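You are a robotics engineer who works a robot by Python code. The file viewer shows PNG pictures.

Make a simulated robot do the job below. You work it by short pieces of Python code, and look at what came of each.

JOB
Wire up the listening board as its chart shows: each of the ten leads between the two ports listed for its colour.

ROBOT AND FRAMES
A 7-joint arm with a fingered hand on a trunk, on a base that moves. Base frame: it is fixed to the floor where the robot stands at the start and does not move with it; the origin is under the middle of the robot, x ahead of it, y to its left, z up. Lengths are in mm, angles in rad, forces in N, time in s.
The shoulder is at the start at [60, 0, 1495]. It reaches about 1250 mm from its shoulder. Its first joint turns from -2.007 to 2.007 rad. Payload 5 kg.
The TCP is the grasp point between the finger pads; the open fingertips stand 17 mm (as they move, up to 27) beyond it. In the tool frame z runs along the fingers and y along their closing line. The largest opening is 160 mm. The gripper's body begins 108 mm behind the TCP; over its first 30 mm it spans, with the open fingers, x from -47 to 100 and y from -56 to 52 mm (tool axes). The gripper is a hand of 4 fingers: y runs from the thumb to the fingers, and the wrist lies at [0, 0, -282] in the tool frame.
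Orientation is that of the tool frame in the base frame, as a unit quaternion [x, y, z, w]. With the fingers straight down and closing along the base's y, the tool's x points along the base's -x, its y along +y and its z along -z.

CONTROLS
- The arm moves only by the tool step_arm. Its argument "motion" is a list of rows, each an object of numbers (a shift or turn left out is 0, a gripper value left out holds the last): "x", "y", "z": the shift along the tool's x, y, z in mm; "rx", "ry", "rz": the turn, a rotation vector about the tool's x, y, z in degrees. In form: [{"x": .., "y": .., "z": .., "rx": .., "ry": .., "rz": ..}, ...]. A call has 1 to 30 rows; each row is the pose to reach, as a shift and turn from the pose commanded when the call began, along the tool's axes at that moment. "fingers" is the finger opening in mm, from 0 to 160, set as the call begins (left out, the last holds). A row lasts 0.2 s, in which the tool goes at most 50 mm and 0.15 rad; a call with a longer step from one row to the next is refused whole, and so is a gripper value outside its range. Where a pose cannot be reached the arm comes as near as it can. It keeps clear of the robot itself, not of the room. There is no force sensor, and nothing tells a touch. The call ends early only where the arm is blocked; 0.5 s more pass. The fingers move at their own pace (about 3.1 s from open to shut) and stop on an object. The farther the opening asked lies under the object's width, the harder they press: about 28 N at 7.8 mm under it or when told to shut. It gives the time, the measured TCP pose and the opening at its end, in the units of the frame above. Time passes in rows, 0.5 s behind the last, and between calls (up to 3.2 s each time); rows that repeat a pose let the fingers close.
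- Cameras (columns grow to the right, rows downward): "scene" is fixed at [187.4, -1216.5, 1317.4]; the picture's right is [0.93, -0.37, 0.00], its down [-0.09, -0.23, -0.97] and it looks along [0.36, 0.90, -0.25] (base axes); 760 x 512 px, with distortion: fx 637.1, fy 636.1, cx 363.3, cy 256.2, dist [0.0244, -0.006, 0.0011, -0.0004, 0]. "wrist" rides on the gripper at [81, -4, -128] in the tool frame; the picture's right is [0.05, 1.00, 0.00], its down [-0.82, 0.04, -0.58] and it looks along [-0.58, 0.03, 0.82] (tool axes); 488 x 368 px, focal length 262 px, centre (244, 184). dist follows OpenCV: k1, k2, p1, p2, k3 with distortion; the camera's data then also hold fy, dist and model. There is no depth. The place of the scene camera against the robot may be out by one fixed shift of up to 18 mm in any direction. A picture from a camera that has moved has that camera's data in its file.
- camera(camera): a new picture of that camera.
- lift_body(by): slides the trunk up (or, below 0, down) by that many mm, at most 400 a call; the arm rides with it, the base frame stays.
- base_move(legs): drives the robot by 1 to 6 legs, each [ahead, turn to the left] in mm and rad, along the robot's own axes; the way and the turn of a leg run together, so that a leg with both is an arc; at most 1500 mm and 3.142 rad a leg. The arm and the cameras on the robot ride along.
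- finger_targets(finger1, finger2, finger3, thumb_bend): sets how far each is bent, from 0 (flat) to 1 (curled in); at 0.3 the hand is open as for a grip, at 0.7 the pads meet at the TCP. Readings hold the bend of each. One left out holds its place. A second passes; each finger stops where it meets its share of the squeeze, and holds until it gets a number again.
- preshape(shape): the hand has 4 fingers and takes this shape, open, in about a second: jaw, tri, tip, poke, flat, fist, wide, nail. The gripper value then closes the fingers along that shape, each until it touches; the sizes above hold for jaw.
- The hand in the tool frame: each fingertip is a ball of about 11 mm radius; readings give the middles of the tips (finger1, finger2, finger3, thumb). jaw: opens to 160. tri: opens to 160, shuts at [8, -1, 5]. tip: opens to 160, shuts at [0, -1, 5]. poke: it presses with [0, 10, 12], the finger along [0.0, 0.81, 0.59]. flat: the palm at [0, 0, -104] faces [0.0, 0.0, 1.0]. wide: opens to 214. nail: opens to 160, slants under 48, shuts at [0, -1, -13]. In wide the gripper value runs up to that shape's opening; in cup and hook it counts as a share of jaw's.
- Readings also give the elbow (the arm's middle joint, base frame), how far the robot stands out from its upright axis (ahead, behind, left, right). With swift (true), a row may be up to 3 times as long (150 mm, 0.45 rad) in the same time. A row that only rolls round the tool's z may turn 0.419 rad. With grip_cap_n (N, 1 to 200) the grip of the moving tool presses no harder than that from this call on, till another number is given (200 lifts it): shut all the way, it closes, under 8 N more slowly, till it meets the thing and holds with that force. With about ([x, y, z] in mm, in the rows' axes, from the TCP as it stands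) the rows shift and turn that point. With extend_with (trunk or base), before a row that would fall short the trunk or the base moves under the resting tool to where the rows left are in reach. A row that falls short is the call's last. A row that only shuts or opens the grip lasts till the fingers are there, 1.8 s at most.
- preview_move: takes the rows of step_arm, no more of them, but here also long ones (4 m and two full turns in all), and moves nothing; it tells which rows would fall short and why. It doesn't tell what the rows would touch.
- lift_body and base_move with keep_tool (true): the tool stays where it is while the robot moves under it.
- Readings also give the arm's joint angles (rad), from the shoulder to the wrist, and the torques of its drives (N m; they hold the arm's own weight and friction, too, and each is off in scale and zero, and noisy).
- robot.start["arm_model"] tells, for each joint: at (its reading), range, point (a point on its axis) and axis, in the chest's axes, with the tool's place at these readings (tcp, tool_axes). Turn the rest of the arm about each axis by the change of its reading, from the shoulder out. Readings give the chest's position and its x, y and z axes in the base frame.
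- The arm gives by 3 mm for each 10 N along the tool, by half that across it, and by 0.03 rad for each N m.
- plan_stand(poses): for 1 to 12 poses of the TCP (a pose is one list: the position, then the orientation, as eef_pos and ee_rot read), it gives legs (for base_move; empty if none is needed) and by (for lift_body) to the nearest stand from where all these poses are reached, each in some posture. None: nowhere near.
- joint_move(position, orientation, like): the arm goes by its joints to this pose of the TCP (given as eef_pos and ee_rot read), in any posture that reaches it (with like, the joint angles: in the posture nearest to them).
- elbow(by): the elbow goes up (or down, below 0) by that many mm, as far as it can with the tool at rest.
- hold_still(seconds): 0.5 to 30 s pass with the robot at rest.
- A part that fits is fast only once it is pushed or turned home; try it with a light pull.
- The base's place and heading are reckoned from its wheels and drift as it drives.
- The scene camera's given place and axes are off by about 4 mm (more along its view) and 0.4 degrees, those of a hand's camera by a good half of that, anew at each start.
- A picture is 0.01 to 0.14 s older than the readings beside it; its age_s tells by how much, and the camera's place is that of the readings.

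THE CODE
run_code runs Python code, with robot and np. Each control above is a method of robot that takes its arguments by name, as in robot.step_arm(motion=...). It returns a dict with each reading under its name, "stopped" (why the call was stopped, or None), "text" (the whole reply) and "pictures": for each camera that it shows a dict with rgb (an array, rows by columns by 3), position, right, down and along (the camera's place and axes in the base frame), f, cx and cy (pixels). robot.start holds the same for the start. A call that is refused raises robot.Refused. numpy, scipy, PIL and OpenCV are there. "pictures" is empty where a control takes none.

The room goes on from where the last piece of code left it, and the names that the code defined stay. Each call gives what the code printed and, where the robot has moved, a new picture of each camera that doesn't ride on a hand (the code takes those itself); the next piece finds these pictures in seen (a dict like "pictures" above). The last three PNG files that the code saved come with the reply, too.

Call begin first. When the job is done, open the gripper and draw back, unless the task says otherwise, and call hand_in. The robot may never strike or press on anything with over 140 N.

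Request:
begin()

```text
The code runs in /workdir/runs/start0.
t: 0.0
eef_pos: [545.9, 333.1, 1386.1]
ee_rot: [0.001, 1.0, 0.001, 0.0]
finger_gap: 160.0
shape: jaw
bend: [0.3, 0.3, 0.3, 0.3]
fingertips: [[29.8, 90.0, 7.4], [-0.2, 89.5, 7.1], [-30.4, 90.3, 7.0], [-0.1, -91.8, 3.8]]
joint angles: [-0.346, 0.379, 0.307, 1.944, -0.152, 0.84, -0.836]
joint torques: [0.49, -28.8, 2.36, -16.62, -0.14, -0.09, 0.08]
elbow: [261.9, 85.9, 1940.5]
trunk travel left (down, up): [-850.0, 140.0]
robot x, y, heading: [2.9, 2.6, -0.001]
stands out: [614.0, 310.0, 435.0, 350.0]
chest position: [1.0, -0.4, 1495.5]
chest axes: [[1.0, 0.0, -0.0001], [0.0, 1.0, -0.0002], [0.0001, 0.0002, 1.0]]
at 0 s; pictures: scene
```

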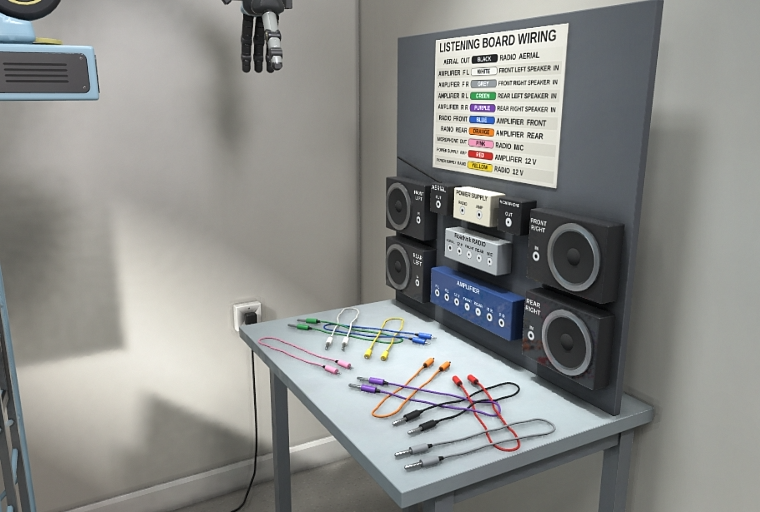

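```python
import json
from PIL import Image
s=robot.start
for k,v in s.items():
    if k=='pictures':
        for c,p in v.items(): print(c,{a:(b if a!='rgb' else b.shape) for a,b in p.items()})
    else: print(k,v)
r=robot.camera(camera='wrist')
print(r.keys()); print(r['text'])
p=r['pictures']['wrist']; print({a:(b if a!='rgb' else b.shape) for a,b in p.items()})
Image.fromarray(p['rgb']).resize((976,736),Image.LANCZOS).save('w.png')
Image.fromarray(s['pictures']['scene']['rgb']).resize((1520,1024),Image.LANCZOS).save('s.png')
```

```text
stopped None
text t: 0.0
eef_pos: [545.9, 333.1, 1386.1]
ee_rot: [0.001, 1.0, 0.001, 0.0]
finger_gap: 160.0
shape: jaw
bend: [0.3, 0.3, 0.3, 0.3]
fingertips: [[29.8, 90.0, 7.4], [-0.2, 89.5, 7.1], [-30.4, 90.3, 7.0], [-0.1, -91.8, 3.8]]
joint angles: [-0.346, 0.379, 0.307, 1.944, -0.152, 0.84, -0.836]
joint torques: [0.49, -28.8, 2.36, -16.62, -0.14, -0.09, 0.08]
elbow: [261.9, 85.9, 1940.5]
trunk travel left (down, up): [-850.0, 140.0]
robot x, y, heading: [2.9, 2.6, -0.001]
stands out: [614.0, 310.0, 435.0, 350.0]
chest position: [1.0, -0.4, 1495.5]
chest axes: [[1.0, 0.0, -0.0001], [0.0, 1.0, -0.0002], [0.0001, 0.0002, 1.0]]
t 0.0
eef_pos [545.9, 333.1, 1386.1]
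ee_rot [0.001, 1.0, 0.001, 0.0]
finger_gap 160.0
shape jaw
bend [0.3, 0.3, 0.3, 0.3]
fingertips [[29.8, 90.0, 7.4], [-0.2, 89.5, 7.1], [-30.4, 90.3, 7.0], [-0.1, -91.8, 3.8]]
joint angles [-0.346, 0.379, 0.307, 1.944, -0.152, 0.84, -0.836]
joint torques [0.49, -28.8, 2.36, -16.62, -0.14, -0.09, 0.08]
elbow [261.9, 85.9, 1940.5]
trunk travel left (down, up) [-850.0, 140.0]
robot x, y, heading [2.9, 2.6, -0.001]
stands out [614.0, 310.0, 435.0, 350.0]
chest position [1.0, -0.4, 1495.5]
chest axes [[1.0, 0.0, -0.0001], [0.0, 1.0, -0.0002], [0.0001, 0.0002, 1.0]]
scene {'position': array([  187.4, -1216.5,  1317.4]), 'right': array([ 0.9281, -0.3724,  0.    ]), 'down': array([-0.0931, -0.2322, -0.9682]), 'along': array([ 0.3605,  0.8986, -0.2501]), 'f': 637.1, 'cx': 363.3, 'cy': 256.2, 'fy': 636.1, 'dist': array([ 0.0244, -0.006 ,  0.0011, -0.0004,  0.    ]), 'model': 'radial', 'age_s': 0.099, 'rgb': (512, 760, 3)}
wrist {'position': array([ 463.6,  329.4, 1513.1]), 'right': array([-5.140e-02,  9.987e-01,  8.000e-04]), 'down': array([0.8146, 0.0415, 0.5786]), 'along': array([ 0.5778,  0.0304, -0.8156]), 'f': 262.3, 'cx': 244.0, 'cy': 184.0, 'age_s': 0.089, 'rgb': (368, 488, 3)}
arm_model {'at': [-0.34627, 0.37839, 0.30805, 1.94517, -0.15115, 0.84003, -0.83584], 'range': [[-1.95477, 1.95477], [-0.31416, 2.70526], [-2.56563, 2.56563], [0.03491, 2.56563], [-2.86234, 2.86234], [-2.00713, 2.00713], [-3.00197, 3.00197]], 'point': [[59.9, -0.3, -99.9], [59.9, -0.3, 0.1], [111.9, 18.5, 139.3], [264.9, 87.5, 448.8], [371.9, 175.4, 382.2], [545.0, 331.9, 173.1], [545.0, 331.9, 103.1]], 'axis': [[0.0001, 0.0002, -1.0], [-0.3394, 0.9406, 0.0002], [0.3475, 0.1252, 0.9293], [-0.5884, 0.8007, 0.1121], [0.5525, 0.4994, -0.6674], [-0.6706, 0.7418, -0.0001], [0.0002, 0.0001, -1.0]], 'slides':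 [False, False, False, False, False, False, False], 'tcp': [545.0, 332.0, -108.7], 'tool_axes': [[-1.0, -0.0001, -0.0002], [-0.0001, 1.0, 0.0001], [0.0002, 0.0001, -1.0]]}
dict_keys(['stopped', 'text', 'taken', 'pictures'])
taken
{'position': array([ 463.6,  329.4, 1513.1]), 'right': array([-5.140e-02,  9.987e-01,  8.000e-04]), 'down': array([0.8146, 0.0415, 0.5786]), 'along': array([ 0.5778,  0.0304, -0.8156]), 'f': 262.3, 'cx': 244.0, 'cy': 184.0, 'age_s': 0.089, 'rgb': (368, 488, 3)}
at 0 s; pictures: w.png, s.png
```

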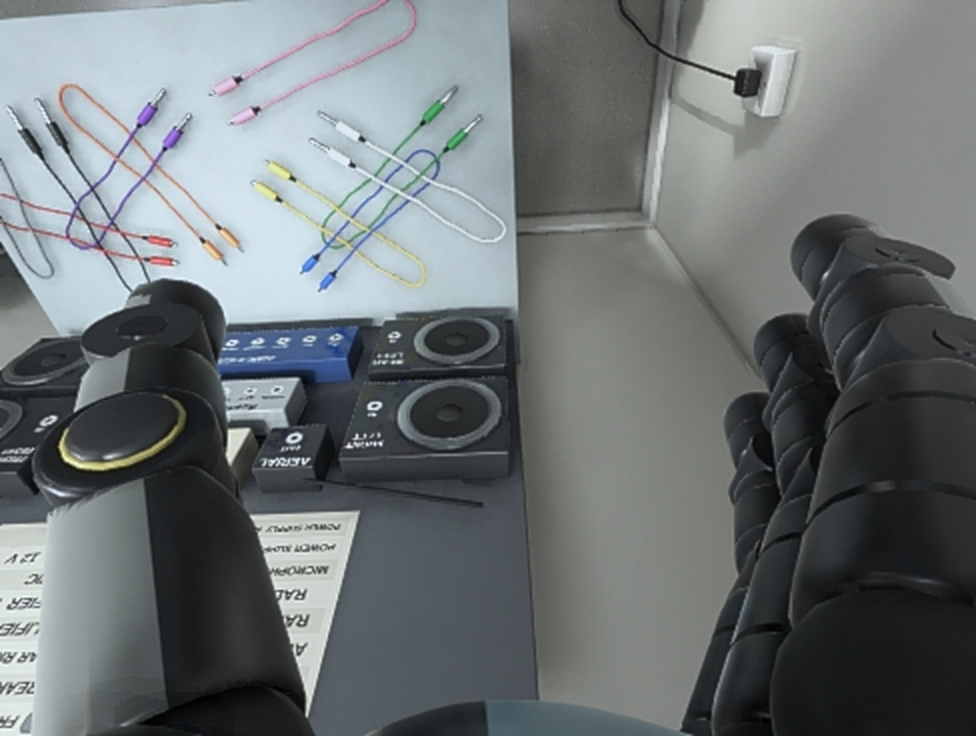

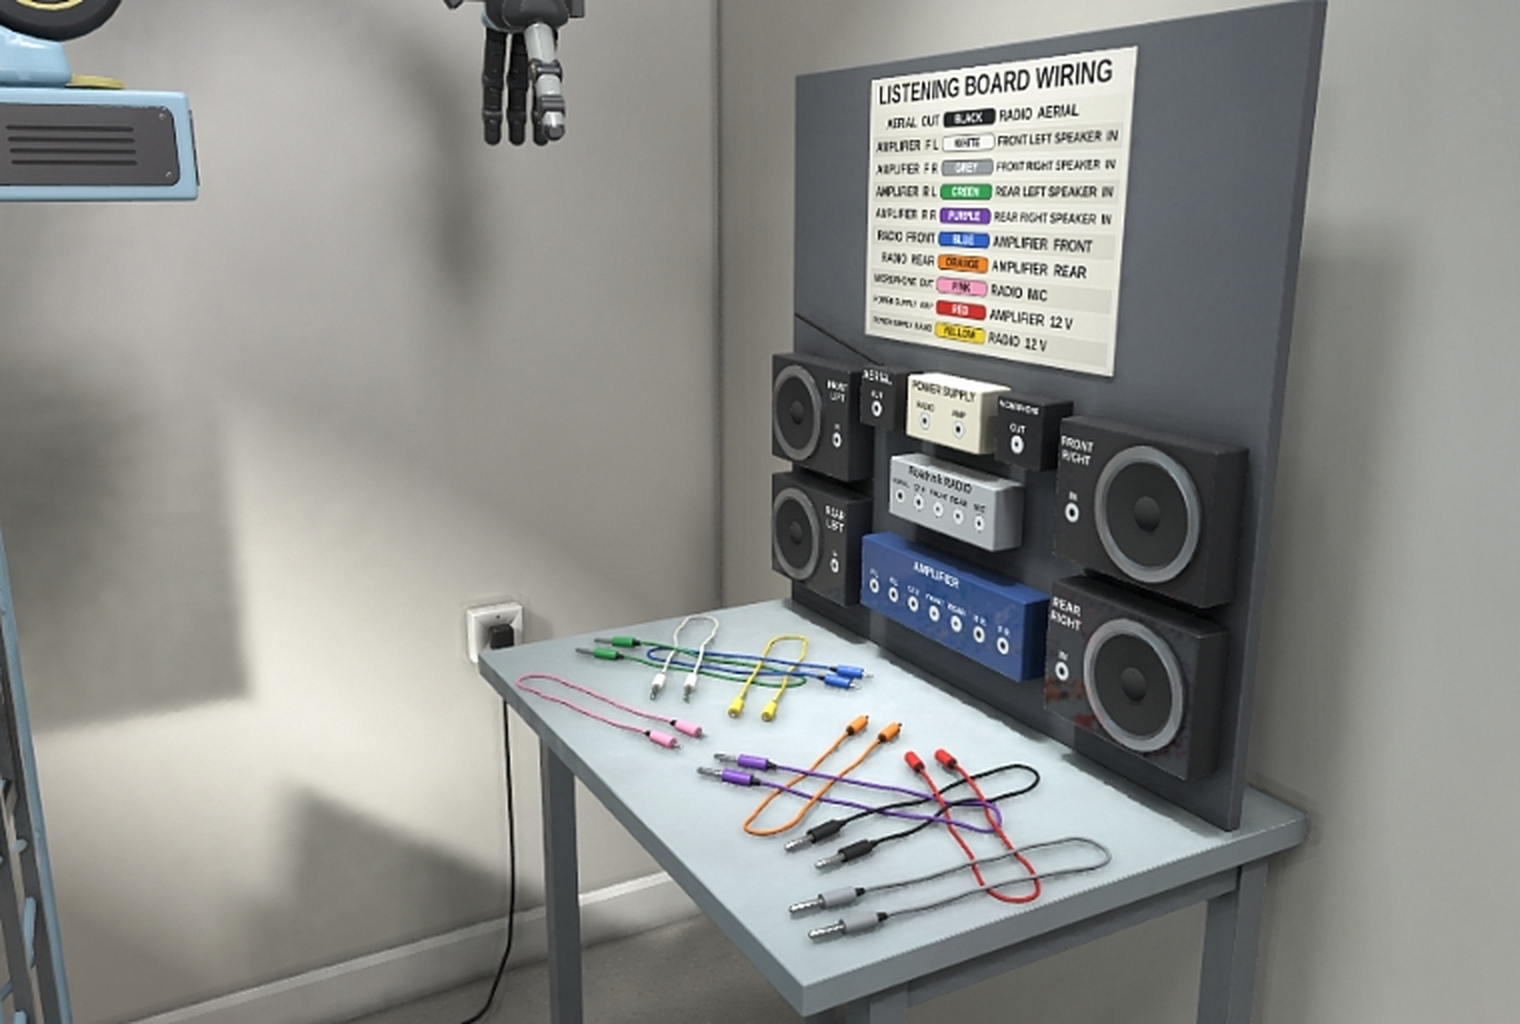

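```python
import cv2, numpy as np
from scipy.spatial.transform import Rotation as Rot
from PIL import Image, ImageDraw
np.set_printoptions(precision=2,suppress=True,linewidth=160)
def camR(p): return np.array([p['right'],p['down'],p['along']],float)
def K(p): return np.array([[p['f'],0,p['cx']],[0,p.get('fy',p['f']),p['cy']],[0,0,1.]])
def ray(p,uv):
    uv=np.array(uv,float).reshape(1,1,2)
    d=p.get('dist',None)
    n=cv2.undistortPoints(uv,K(p),None if d is None else np.array(d,float))[0,0]
    v=camR(p).T@np.array([n[0],n[1],1]); return np.array(p['position'],float),v/np.linalg.norm(v)
def proj(p,X):
    X=np.atleast_2d(np.array(X,float)); Y=(X-p['position'])@camR(p).T
    d=p.get('dist',None)
    uv,_=cv2.projectPoints(Y,np.zeros(3),np.zeros(3),K(p),np.zeros(5) if d is None else np.array(d,float))
    return uv.reshape(-1,2).squeeze()
def tri(obs):
    A=np.zeros((3,3));b=np.zeros(3);rs=[]
    for p,uv in obs:
        o,d=ray(p,uv);M=np.eye(3)-np.outer(d,d);A+=M;b+=M@o;rs.append((o,M))
    X=np.linalg.solve(A,b); return X,[round(float(np.linalg.norm(M@(X-o))),1) for o,M in rs]
def onplane(p,uv,ax,val):
    o,d=ray(p,uv); return o+d*(val-o[ax])/d[ax]
def crop(p,box,scale,name,grid=None,marks=None,rot=False):
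    img=p['rgb'] if isinstance(p,dict) else p
    x0,y0,x1,y1=[int(round(v)) for v in box]
    im=Image.fromarray(img).crop((x0,y0,x1,y1)).resize((int((x1-x0)*scale),int((y1-y0)*scale)),Image.BICUBIC)
    dr=ImageDraw.Draw(im)
    if grid:
        for x in range((x0//grid+1)*grid,x1,grid):
            X=(x-x0+.5)*scale; dr.line([(X,0),(X,8)],fill=(255,0,0)); dr.text((X+2,8),str(x),fill=(255,0,0))
        for y in range((y0//grid+1)*grid,y1,grid):
            Y=(y-y0+.5)*scale; dr.line([(0,Y),(8,Y)],fill=(255,0,0)); dr.text((10,Y-4),str(y),fill=(255,0,0))
    if marks is not None:
        for m in np.atleast_2d(marks):
            X=(m[0]-x0+.5)*scale;Y=(m[1]-y0+.5)*scale
            dr.line([(X-5,Y),(X+5,Y)],fill=(255,0,255));dr.line([(X,Y-5),(X,Y+5)],fill=(255,0,255))
    if rot: im=im.rotate(180)
    if name: im.save(name)
    return im
S0=robot.start['pictures']['scene']; W0=p
h=lambda u,v:(u/2-.25,v/2-.25)
for n,a,b in [('pink1',(688,729),(228,85)),('pink2',(662,740),(245,116)),('yel',(736,708),(279,170)),('org',(857,726),(230,238)),('aerial',(877,408),(294,438)),('FL',(837,439),(374,408)),('RL',(835,565),(394,336)),('ampFL',(874,585),(336,338))]:
    print(n,tri([(S0,h(*a)),(W0,h(*b))]))
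crop(S0,(380,160,630,400),5,'a.png',20)
crop(S0,(420,15,580,195),6,'b.png',20)
crop(S0,(240,290,570,490),4.5,'c.png',20)
```

```text
pink1 (array([599.34, -12.51, 741.27]), [24.7, 24.7])
pink2 (array([607.63,   6.44, 728.51]), [6.2, 6.2])
yel (array([691.59,  37.11, 734.63]), [9.7, 9.7])
org (array([798.2 , -58.02, 733.43]), [8.9, 8.9])
aerial (array([ 911.07,  117.72, 1053.  ]), [6.6, 6.6])
FL (array([ 902.73,  204.76, 1000.68]), [5.9, 5.9])
RL (array([901.5 , 205.33, 833.15]), [8.2, 8.2])
ampFL (array([910.74, 115.58, 831.28]), [8.1, 8.1])
at 0 s; pictures: a.png, b.png, c.png
```

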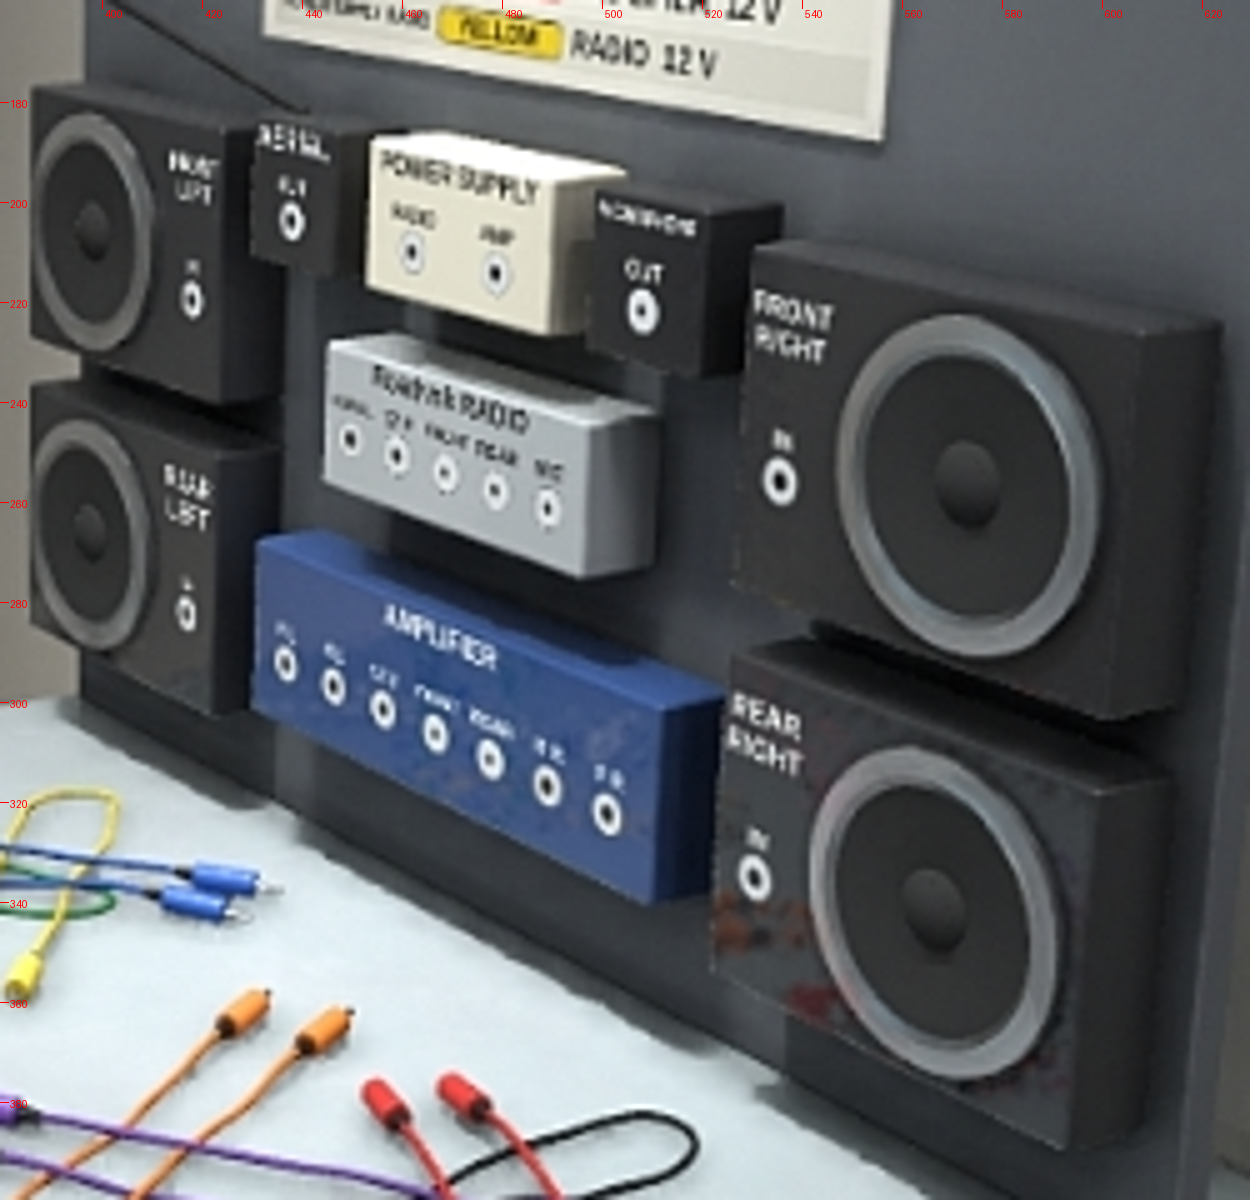

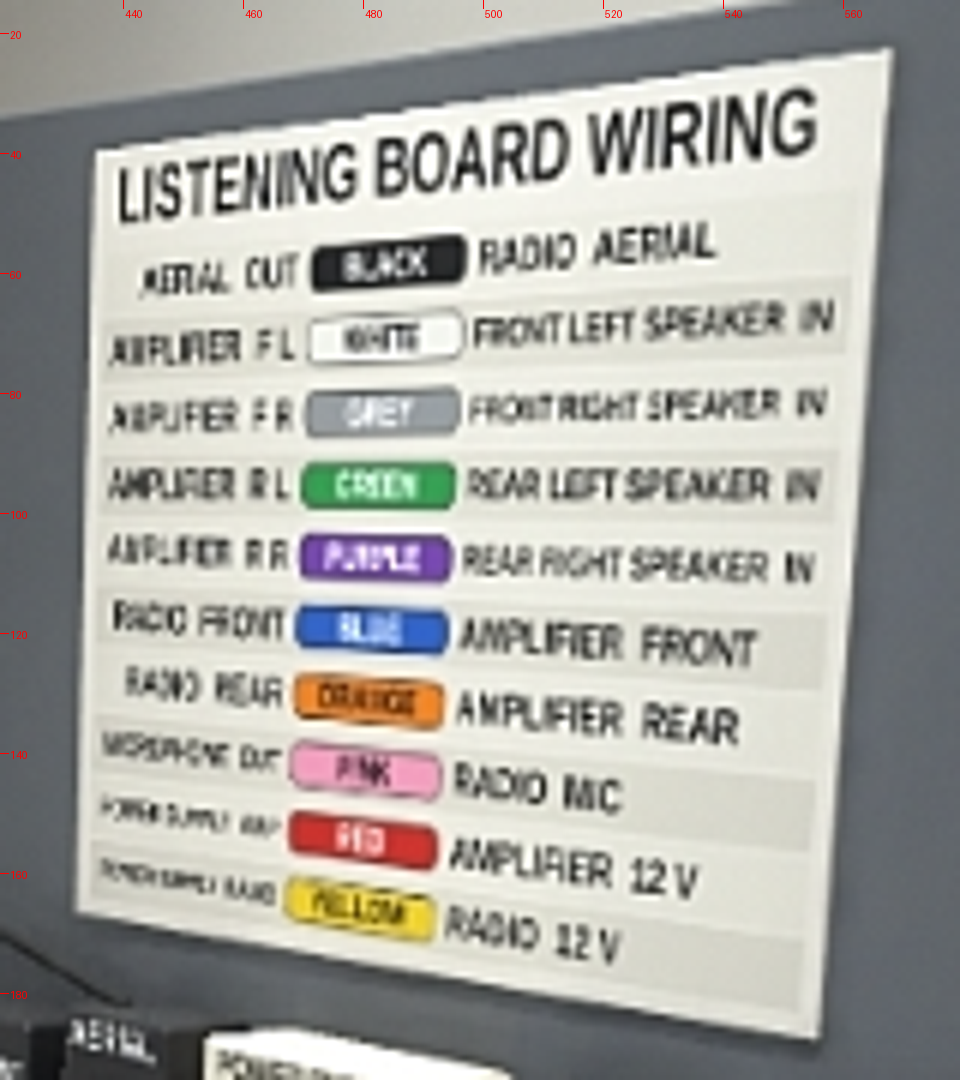

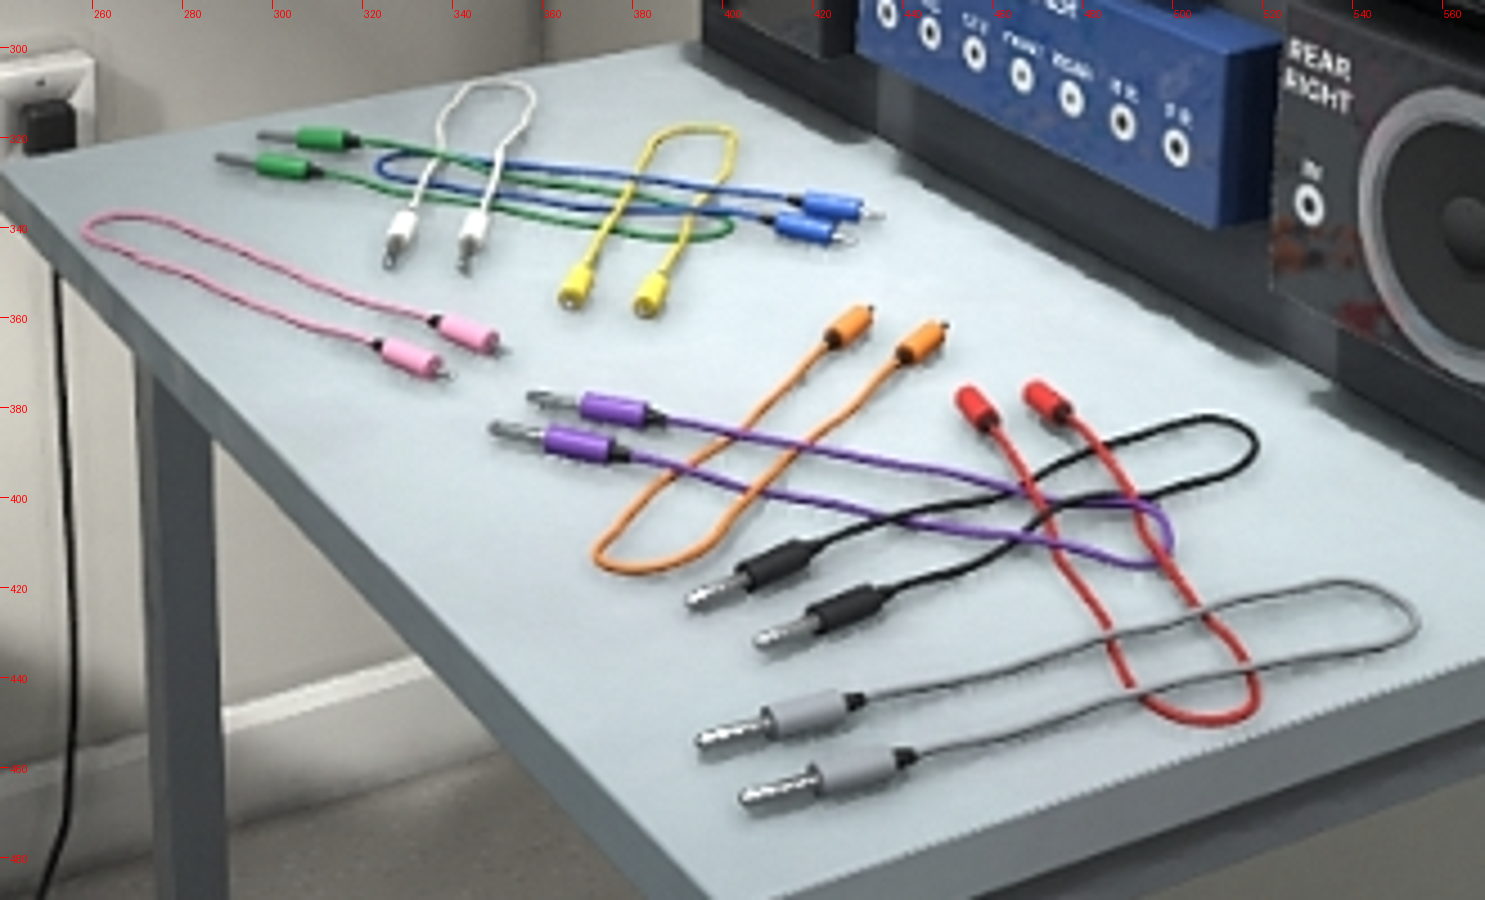

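```python
from scipy.spatial.transform import Slerp
class St: pass
G=St()
G.p=np.array(robot.start['eef_pos'],float); G.R=Rot.from_quat(robot.start['ee_rot']); G.last=robot.start; G.log=[]
def upd(r):
    if 'eef_pos' in r: G.last=r
    return r
def meas(r=None):
    r=r or G.last
    return np.array(r['eef_pos'],float),Rot.from_quat(r['ee_rot'])
def rows_for(poses,p0=None,R0=None):
    p0=G.p if p0 is None else p0; R0=G.R if R0 is None else R0
    out=[]
    for p,R in poses:
        d=R0.inv().apply(np.array(p)-p0); rv=np.degrees((R0.inv()*R).as_rotvec())
        out.append(dict(x=float(d[0]),y=float(d[1]),z=float(d[2]),rx=float(rv[0]),ry=float(rv[1]),rz=float(rv[2])))
    return out
def interp(p0,R0,p1,R1,step=35,astep=0.11,ease=True):
    p1=np.array(p1,float)
    L=np.linalg.norm(p1-p0); A=(R0.inv()*R1).magnitude()
    n=max(1,int(np.ceil(max(L/step,A/astep))))
    ts=np.arange(1,n+1)/n
    rv=(R0.inv()*R1).as_rotvec()
    return [(p0+(p1-p0)*t,R0*Rot.from_rotvec(rv*t)) for t in ts]
def run_poses(poses,verbose=True,**kw):
    r=None
    for i in range(0,len(poses),20):
        ch=poses[i:i+20]
        r=upd(robot.step_arm(motion=rows_for(ch),**kw)); kw.pop('fingers',None)
        G.p,G.R=np.array(ch[-1][0],float),ch[-1][1]
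        pm,Rm=meas(r); e=np.linalg.norm(pm-G.p); ea=(Rm.inv()*G.R).magnitude()
        if r['stopped'] or e>15 or ea>0.08:
            print('!! stopped',r['stopped'],'err',pm-G.p,round(ea,3)); print(r['text'][:900])
            G.p,G.R=pm,Rm
            raise RuntimeError('move fell short')
    return r
def go(p=None,R=None,step=35,astep=0.11,hold=0,**kw):
    p=G.p if p is None else np.array(p,float); R=G.R if R is None else R
    ps=interp(G.p,G.R,p,R,step,astep); ps+= [ps[-1]]*hold
    return run_poses(ps,**kw)
def st():
    r=G.last; pm,Rm=meas()
    print('t',r['t'],'pos',pm,'err',pm-G.p,'rerr(deg)',np.degrees((Rm*G.R.inv()).as_rotvec()),'gap',r['finger_gap'],'q',r['joint angles'])
def hand():
    r=G.last; print(r['shape'],'gap',r['finger_gap'],'bend',r['bend'],'tips',r['fingertips'])
def wcam(): return robot.camera(camera='wrist')['pictures']['wrist']
def scam(): return robot.camera(camera='scene')['pictures']['scene']
def save(p,name,sc=2,rot=False,**k):
    H,W=p['rgb'].shape[:2]; return crop(p,(0,0,W,H),sc,name,rot=rot,**k)
RD=Rot.from_quat([0,1,0,0])
r=go([520,-300,1150],RD); st(); print(r['text']); print(r.keys(), r['pictures'].keys())
ims=[]
for sh in ['tip','nail','tri']:
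    upd(robot.preshape(shape=sh)); hand()
    for g in [60,40,25,14,0]:
        go(fingers=g,hold=6); hand()
        if g==25: 
            sc=scam(); c=proj(sc,G.p); ims.append((crop(sc,(c[0]-110,c[1]-220,c[0]+110,c[1]+30),2,None),save(wcam(),None,1)))
def sheet(ims,name,cols=None):
    cols=cols or len(ims); w=max(i.width for i in ims);hh=max(i.height for i in ims); rows=(len(ims)+cols-1)//cols
    S=Image.new('RGB',(w*cols,hh*rows))
    for k,i in enumerate(ims): S.paste(i,((k%cols)*w,(k//cols)*hh))
    S.save(name)
sheet([a for a,b in ims]+[b for a,b in ims],'a.png',3)
```

```text
t 4.7 pos [ 518.5 -302.3 1151.6] err [-1.5 -2.3  1.6] rerr(deg) [ 0.11  0.   -0.11] gap 160.0 q [0.719, 0.7, 0.162, 2.1, -0.293, 0.363, -1.888]
t: 4.7
eef_pos: [518.5, -302.3, 1151.6]
ee_rot: [0.001, 1.0, 0.001, 0.0]
finger_gap: 160.0
shape: jaw
bend: [0.3, 0.3, 0.3, 0.3]
fingertips: [[29.9, 90.1, 6.3], [-0.9, 90.0, 6.1], [-30.1, 90.2, 5.5], [-0.1, -91.8, 3.8]]
joint angles: [0.719, 0.7, 0.162, 2.1, -0.293, 0.363, -1.888]
joint torques: [0.26, -33.86, 1.65, -11.69, -0.27, 0.11, 0.16]
elbow: [331.6, -228.1, 1850.4]
joints allow a turn about the tool's z of: [6.283, -1.92]
trunk travel left (down, up): [-850.0, 140.0]
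robot x, y, heading: [2.9, 2.6, -0.001]
stands out: [583.0, 310.0, 350.0, 410.0]
chest position: [1.0, -0.1, 1495.9]
chest axes: [[1.0, 0.0001, -0.0001], [-0.0001, 1.0, -0.0004], [0.0001, 0.0004, 1.0]]
dict_keys(['stopped', 'text', 't', 'eef_pos', 'ee_rot', 'finger_gap', 'shape', 'bend', 'fingertips', 'joint angles', 'joint torques', 'elbow', "joints allow a turn about the tool's z of", 'trunk travel left (down, up)', 'robot x, y, heading', 'stands out', 'chest position', 'chest axes', 'pictures']) dict_keys([])
tip gap 160.0 bend [0.05, 0.3, 0.05, 0.27] tips [[29.3, 120.8, -11.6], [-0.9, 90.0, 6.1], [-29.8, 120.3, -11.3], [0.0, -93.0, 4.2]]
tip gap 60.7 bend [0.02, 0.55, 0.02, 0.55] tips [[30.4, 121.6, -13.3], [-1.2, 40.5, 5.5], [-30.3, 122.5, -12.5], [-0.3, -42.6, 4.1]]
tip gap 39.8 bend [0.02, 0.6, 0.02, 0.6] tips [[29.3, 123.8, -12.9], [-0.3, 29.4, 6.0], [-30.2, 124.0, -14.3], [0.0, -32.2, 3.7]]
tip gap 24.4 bend [0.01, 0.64, 0.01, 0.64] tips [[29.7, 124.1, -14.8], [-1.0, 22.8, 6.6], [-30.3, 125.2, -15.5], [-0.3, -24.8, 3.8]]
tip gap 13.2 bend [0.02, 0.66, 0.02, 0.67] tips [[29.8, 124.1, -15.3], [-0.1, 16.8, 7.0], [-29.9, 124.5, -14.7], [-0.1, -20.0, 3.4]]
tip gap 0.0 bend [0.26, 0.71, 0.26, 0.7] tips [[29.9, 95.0, 4.0], [-0.3, 7.0, 5.2], [-30.4, 96.2, 3.6], [0.4, -8.7, 2.6]]
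nail gap 159.4 bend [0.01, 0.35, 0.01, 0.31] tips [[30.2, 124.2, -13.5], [0.3, 79.8, 10.8], [-29.9, 124.6, -14.4], [0.4, -83.8, 8.0]]
nail gap 60.0 bend [0.03, 0.57, 0.02, 0.42] tips [[29.8, 121.6, -11.4], [0.6, 39.7, -3.0], [-29.7, 123.6, -15.4], [0.0, -42.0, -5.7]]
nail gap 39.2 bend [0.02, 0.64, 0.02, 0.5] tips [[30.1, 124.2, -15.3], [-0.2, 30.7, -12.1], [-29.7, 123.6, -15.4], [-0.5, -32.5, -14.2]]
nail gap 23.9 bend [0.02, 0.69, 0.02, 0.54] tips [[30.1, 124.2, -15.3], [-0.7, 23.1, -11.8], [-29.7, 123.6, -15.4], [0.1, -25.4, -13.4]]
nail gap 13.2 bend [0.03, 0.72, 0.02, 0.57] tips [[29.9, 121.4, -12.2], [0.6, 17.2, -12.0], [-30.0, 121.7, -12.9], [-0.4, -20.9, -14.1]]
nail gap 0.1 bend [0.2, 0.76, 0.14, 0.86] tips [[30.1, 103.1, 0.9], [-0.6, 5.9, -13.8], [-30.0, 108.6, -2.1], [0.9, -10.3, -15.0]]
tri gap 158.9 bend [0.29, 0.34, 0.03, 0.32] tips [[29.6, 90.9, 5.5], [0.1, 81.8, 8.8], [-29.6, 121.8, -12.0], [0.4, -86.0, 6.8]]
tri gap 60.5 bend [0.55, 0.55, 0.01, 0.55] tips [[29.8, 39.6, 6.1], [0.5, 40.1, 5.6], [-30.3, 124.5, -15.0], [-0.3, -43.3, 4.5]]
tri gap 40.4 bend [0.6, 0.6, 0.02, 0.6] tips [[30.3, 31.1, 6.1], [0.6, 30.4, 5.2], [-30.3, 124.5, -15.0], [0.3, -33.4, 4.0]]
tri gap 23.7 bend [0.64, 0.64, 0.02, 0.64] tips [[29.7, 23.3, 7.4], [0.5, 23.7, 6.9], [-30.3, 124.5, -15.0], [0.1, -25.0, 5.0]]
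tri gap 13.1 bend [0.67, 0.67, 0.01, 0.67] tips [[30.3, 17.0, 5.5], [-0.3, 16.8, 5.6], [-30.3, 124.5, -15.0], [0.2, -19.5, 4.6]]
tri gap 0.0 bend [0.78, 0.7, 0.19, 0.71] tips [[30.0, -10.7, -3.4], [-0.3, 10.9, 7.4], [-30.4, 103.3, 1.1], [-0.1, -4.7, 1.8]]
at 45 s; pictures: scene, a.png
```

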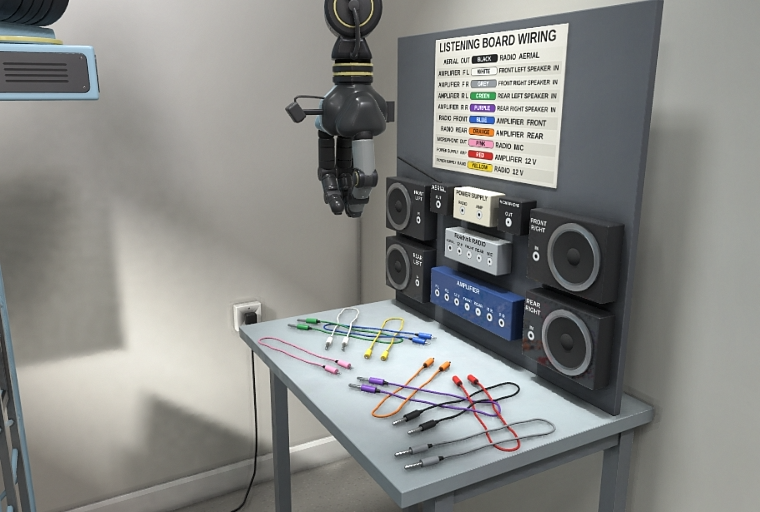

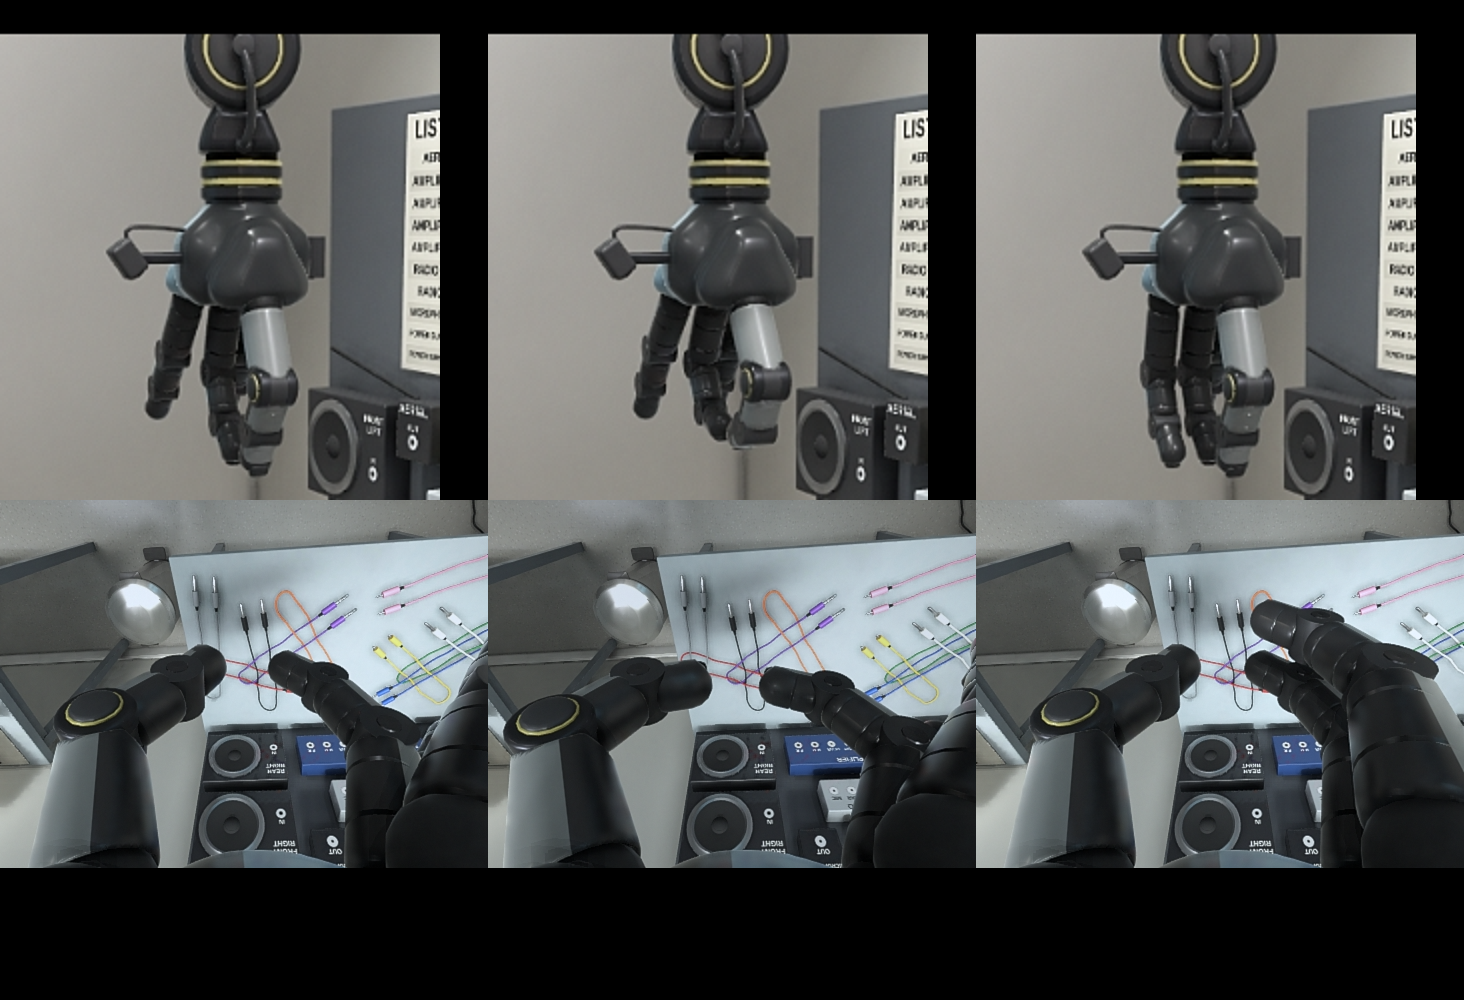

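```python
upd(robot.preshape(shape='tip'))
Rz=lambda d:Rot.from_euler('z',d,degrees=True)
go([440,-580,1130],Rz(-112)*RD,fingers=14); st(); hand()
ims=[]
def snap():
    sc=scam(); c=proj(sc,G.p); ims.append((crop(sc,(c[0]-130,c[1]-150,c[0]+130,c[1]+40),2.4,None),save(wcam(),None,1.25)))
go(hold=5); snap()
upd(robot.preshape(shape='nail')); go(fingers=14,hold=8); hand(); snap()
upd(robot.preshape(shape='tip')); go(fingers=30,hold=8); hand()
for b in [0.8,0.9,1.0]:
    upd(robot.finger_targets(finger1=b,finger3=b)); upd(robot.hold_still(seconds=2)); hand()
snap()
sheet([a for a,b in ims]+[b for a,b in ims],'a.png',3)
```

```text
t 50.5 pos [ 440.5 -581.7 1131. ] err [ 0.5 -1.7  1. ] rerr(deg) [0.19 0.13 0.24] gap 14.9 q [0.806, 0.901, -0.255, 1.696, 0.356, 0.593, -0.887]
tip gap 14.9 bend [0.03, 0.67, 0.01, 0.66] tips [[29.5, 121.2, -12.0], [0.2, 16.9, 6.4], [-30.3, 125.7, -14.2], [0.0, -19.4, 4.2]]
nail gap 14.1 bend [0.02, 0.72, 0.01, 0.57] tips [[29.9, 122.1, -12.5], [-0.4, 17.6, -11.6], [-30.3, 125.7, -14.2], [-0.6, -19.9, -14.1]]
tip gap 30.0 bend [0.04, 0.63, 0.01, 0.62] tips [[28.7, 119.9, -10.0], [-0.4, 25.3, 7.2], [-30.3, 125.7, -14.2], [0.5, -28.2, 3.9]]
fingers gap 34.7 bend [0.68, 0.62, 0.72, 0.62] tips [[30.1, 11.0, 9.8], [-0.4, 25.3, 7.2], [-30.5, 4.9, 6.3], [0.5, -28.2, 3.9]]
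fingers gap 31.3 bend [0.9, 0.62, 0.9, 0.62] tips [[30.3, -21.8, -30.6], [-0.4, 25.3, 7.2], [-30.8, -20.7, -31.1], [0.5, -28.2, 3.9]]
fingers gap 49.3 bend [1.0, 0.62, 1.0, 0.38] tips [[30.3, -24.5, -52.1], [-0.4, 25.3, 7.2], [-30.8, -24.9, -52.8], [0.5, -28.2, 3.9]]
at 73 s; pictures: scene, a.png
```

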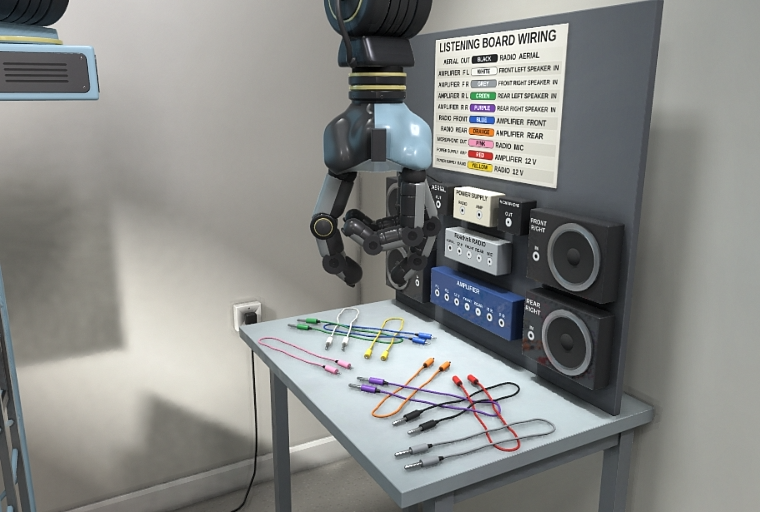

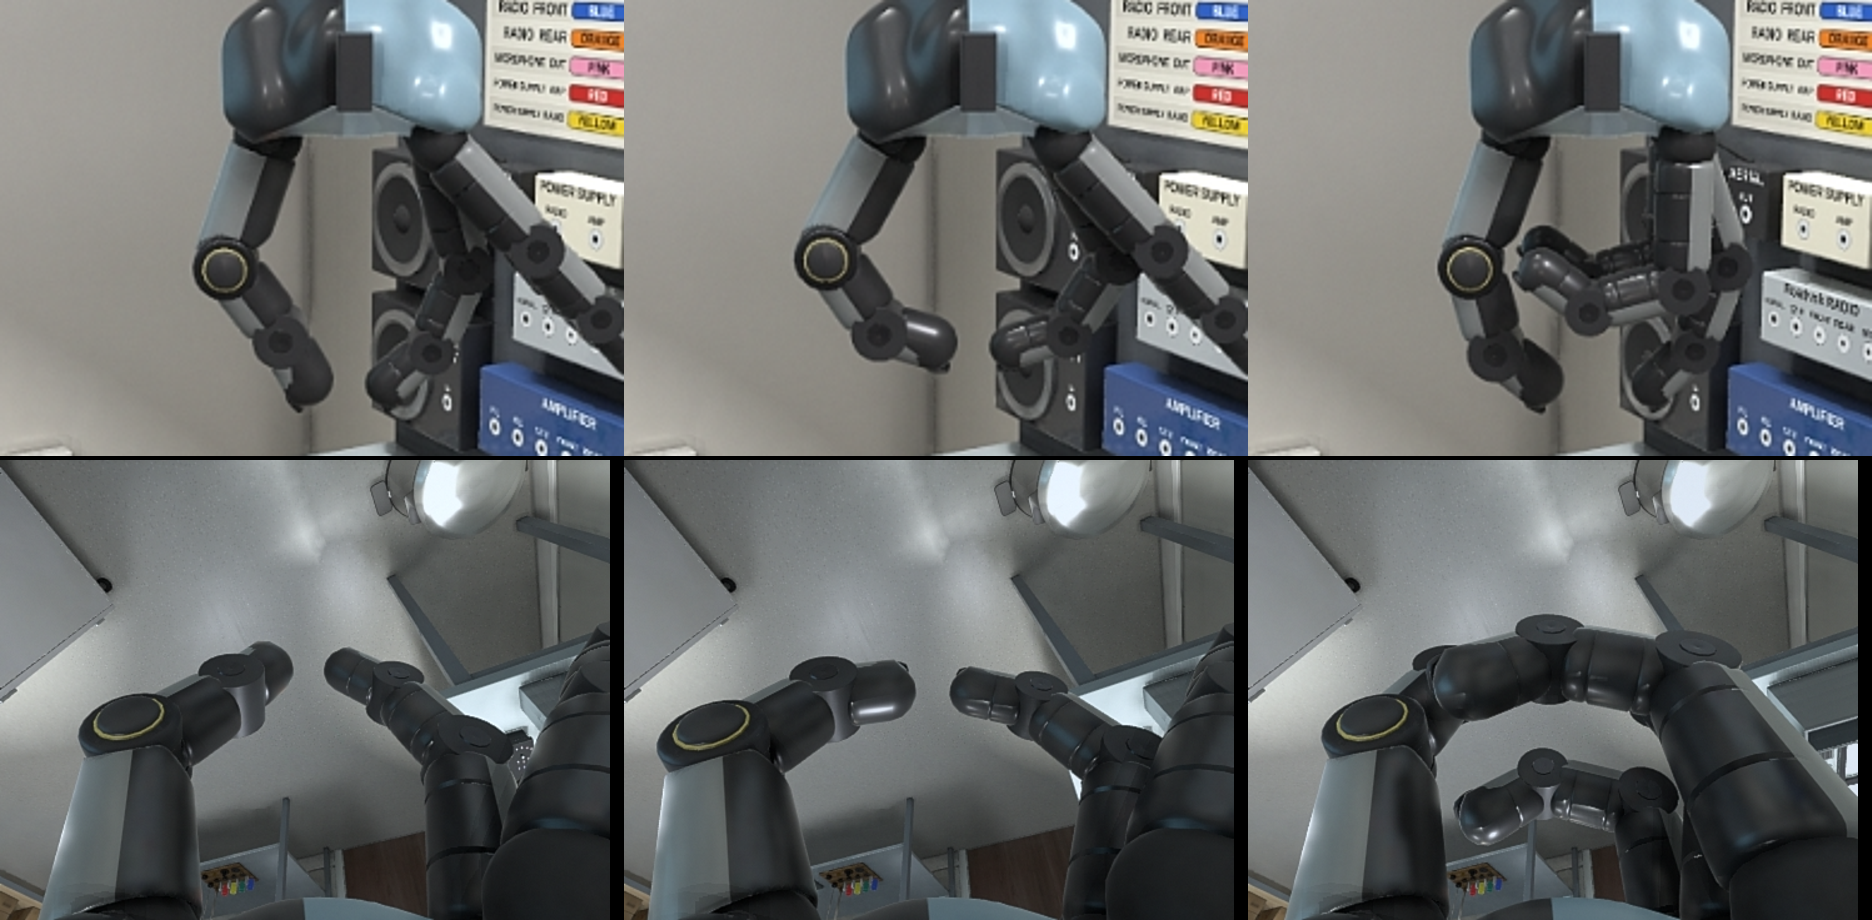

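```python
upd(robot.preshape(shape='jaw')); upd(robot.preshape(shape='wide')); hand()
Ry=lambda d:Rot.from_euler('y',d,degrees=True); Rx=lambda d:Rot.from_euler('x',d,degrees=True)
def RT(yaw,a,roll=0): return Rz(yaw)*Rx(roll)*Ry(-a)*RD
CAM=np.array([81,-4,-128.])
def cam_at(c,R): return np.array(c,float)-R.apply(CAM)
SV=[]
def shot(tag=None):
    p=wcam(); p['cmd']=(G.p.copy(),G.R); p['meas']=meas(); p['tag']=tag; SV.append(p); return p
R=RT(180,-35)
go([500,-450,1100],RT(-150,-10)); 
for y in [-330,-200,-70,60,190]:
    go(cam_at([690,y,1060],R),R,hold=2); st(); shot('tab')
sheet([save(p,None,1.6) for p in SV[:4]],'a.png',2); save(SV[4],'b.png',2)
```

```text
wide gap 211.3 bend [0.09, 0.09, 0.09, 0.0] tips [[30.2, 118.4, -11.6], [0.5, 116.6, -11.2], [-30.5, 117.4, -11.0], [0.3, -119.2, -15.1]]
t 78.9 pos [ 696.5 -334.5  910.6] err [-0.57 -0.5   1.91] rerr(deg) [-0.03  0.2   0.11] gap 212.4 q [1.3, 1.595, 0.822, 1.752, 0.578, -0.424, -0.37]
t 80.4 pos [ 695.6 -204.6  910.1] err [-1.47 -0.6   1.41] rerr(deg) [-0.14  0.09  0.07] gap 212.4 q [1.246, 1.691, 0.899, 1.915, 0.457, -0.695, -0.251]
t 81.7 pos [695.2 -77.7 912.2] err [-1.87 -3.7   3.51] rerr(deg) [-0.14  0.09  0.07] gap 212.4 q [1.121, 1.808, 0.956, 1.991, 0.391, -0.935, -0.161]
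t 83.0 pos [697.3  54.2 910.8] err [ 0.23 -1.8   2.11] rerr(deg) [-0.14 -0.02  0.07] gap 212.4 q [0.841, 1.81, 0.949, 1.988, 0.375, -1.091, 0.079]
t 84.3 pos [697.7 183.5 909.1] err [ 0.63 -2.5   0.41] rerr(deg) [-0.14  0.2   0.07] gap 212.4 q [0.576, 1.84, 1.005, 1.92, 0.433, -1.216, 0.202]
at 84 s; pictures: scene, a.png, b.png
```

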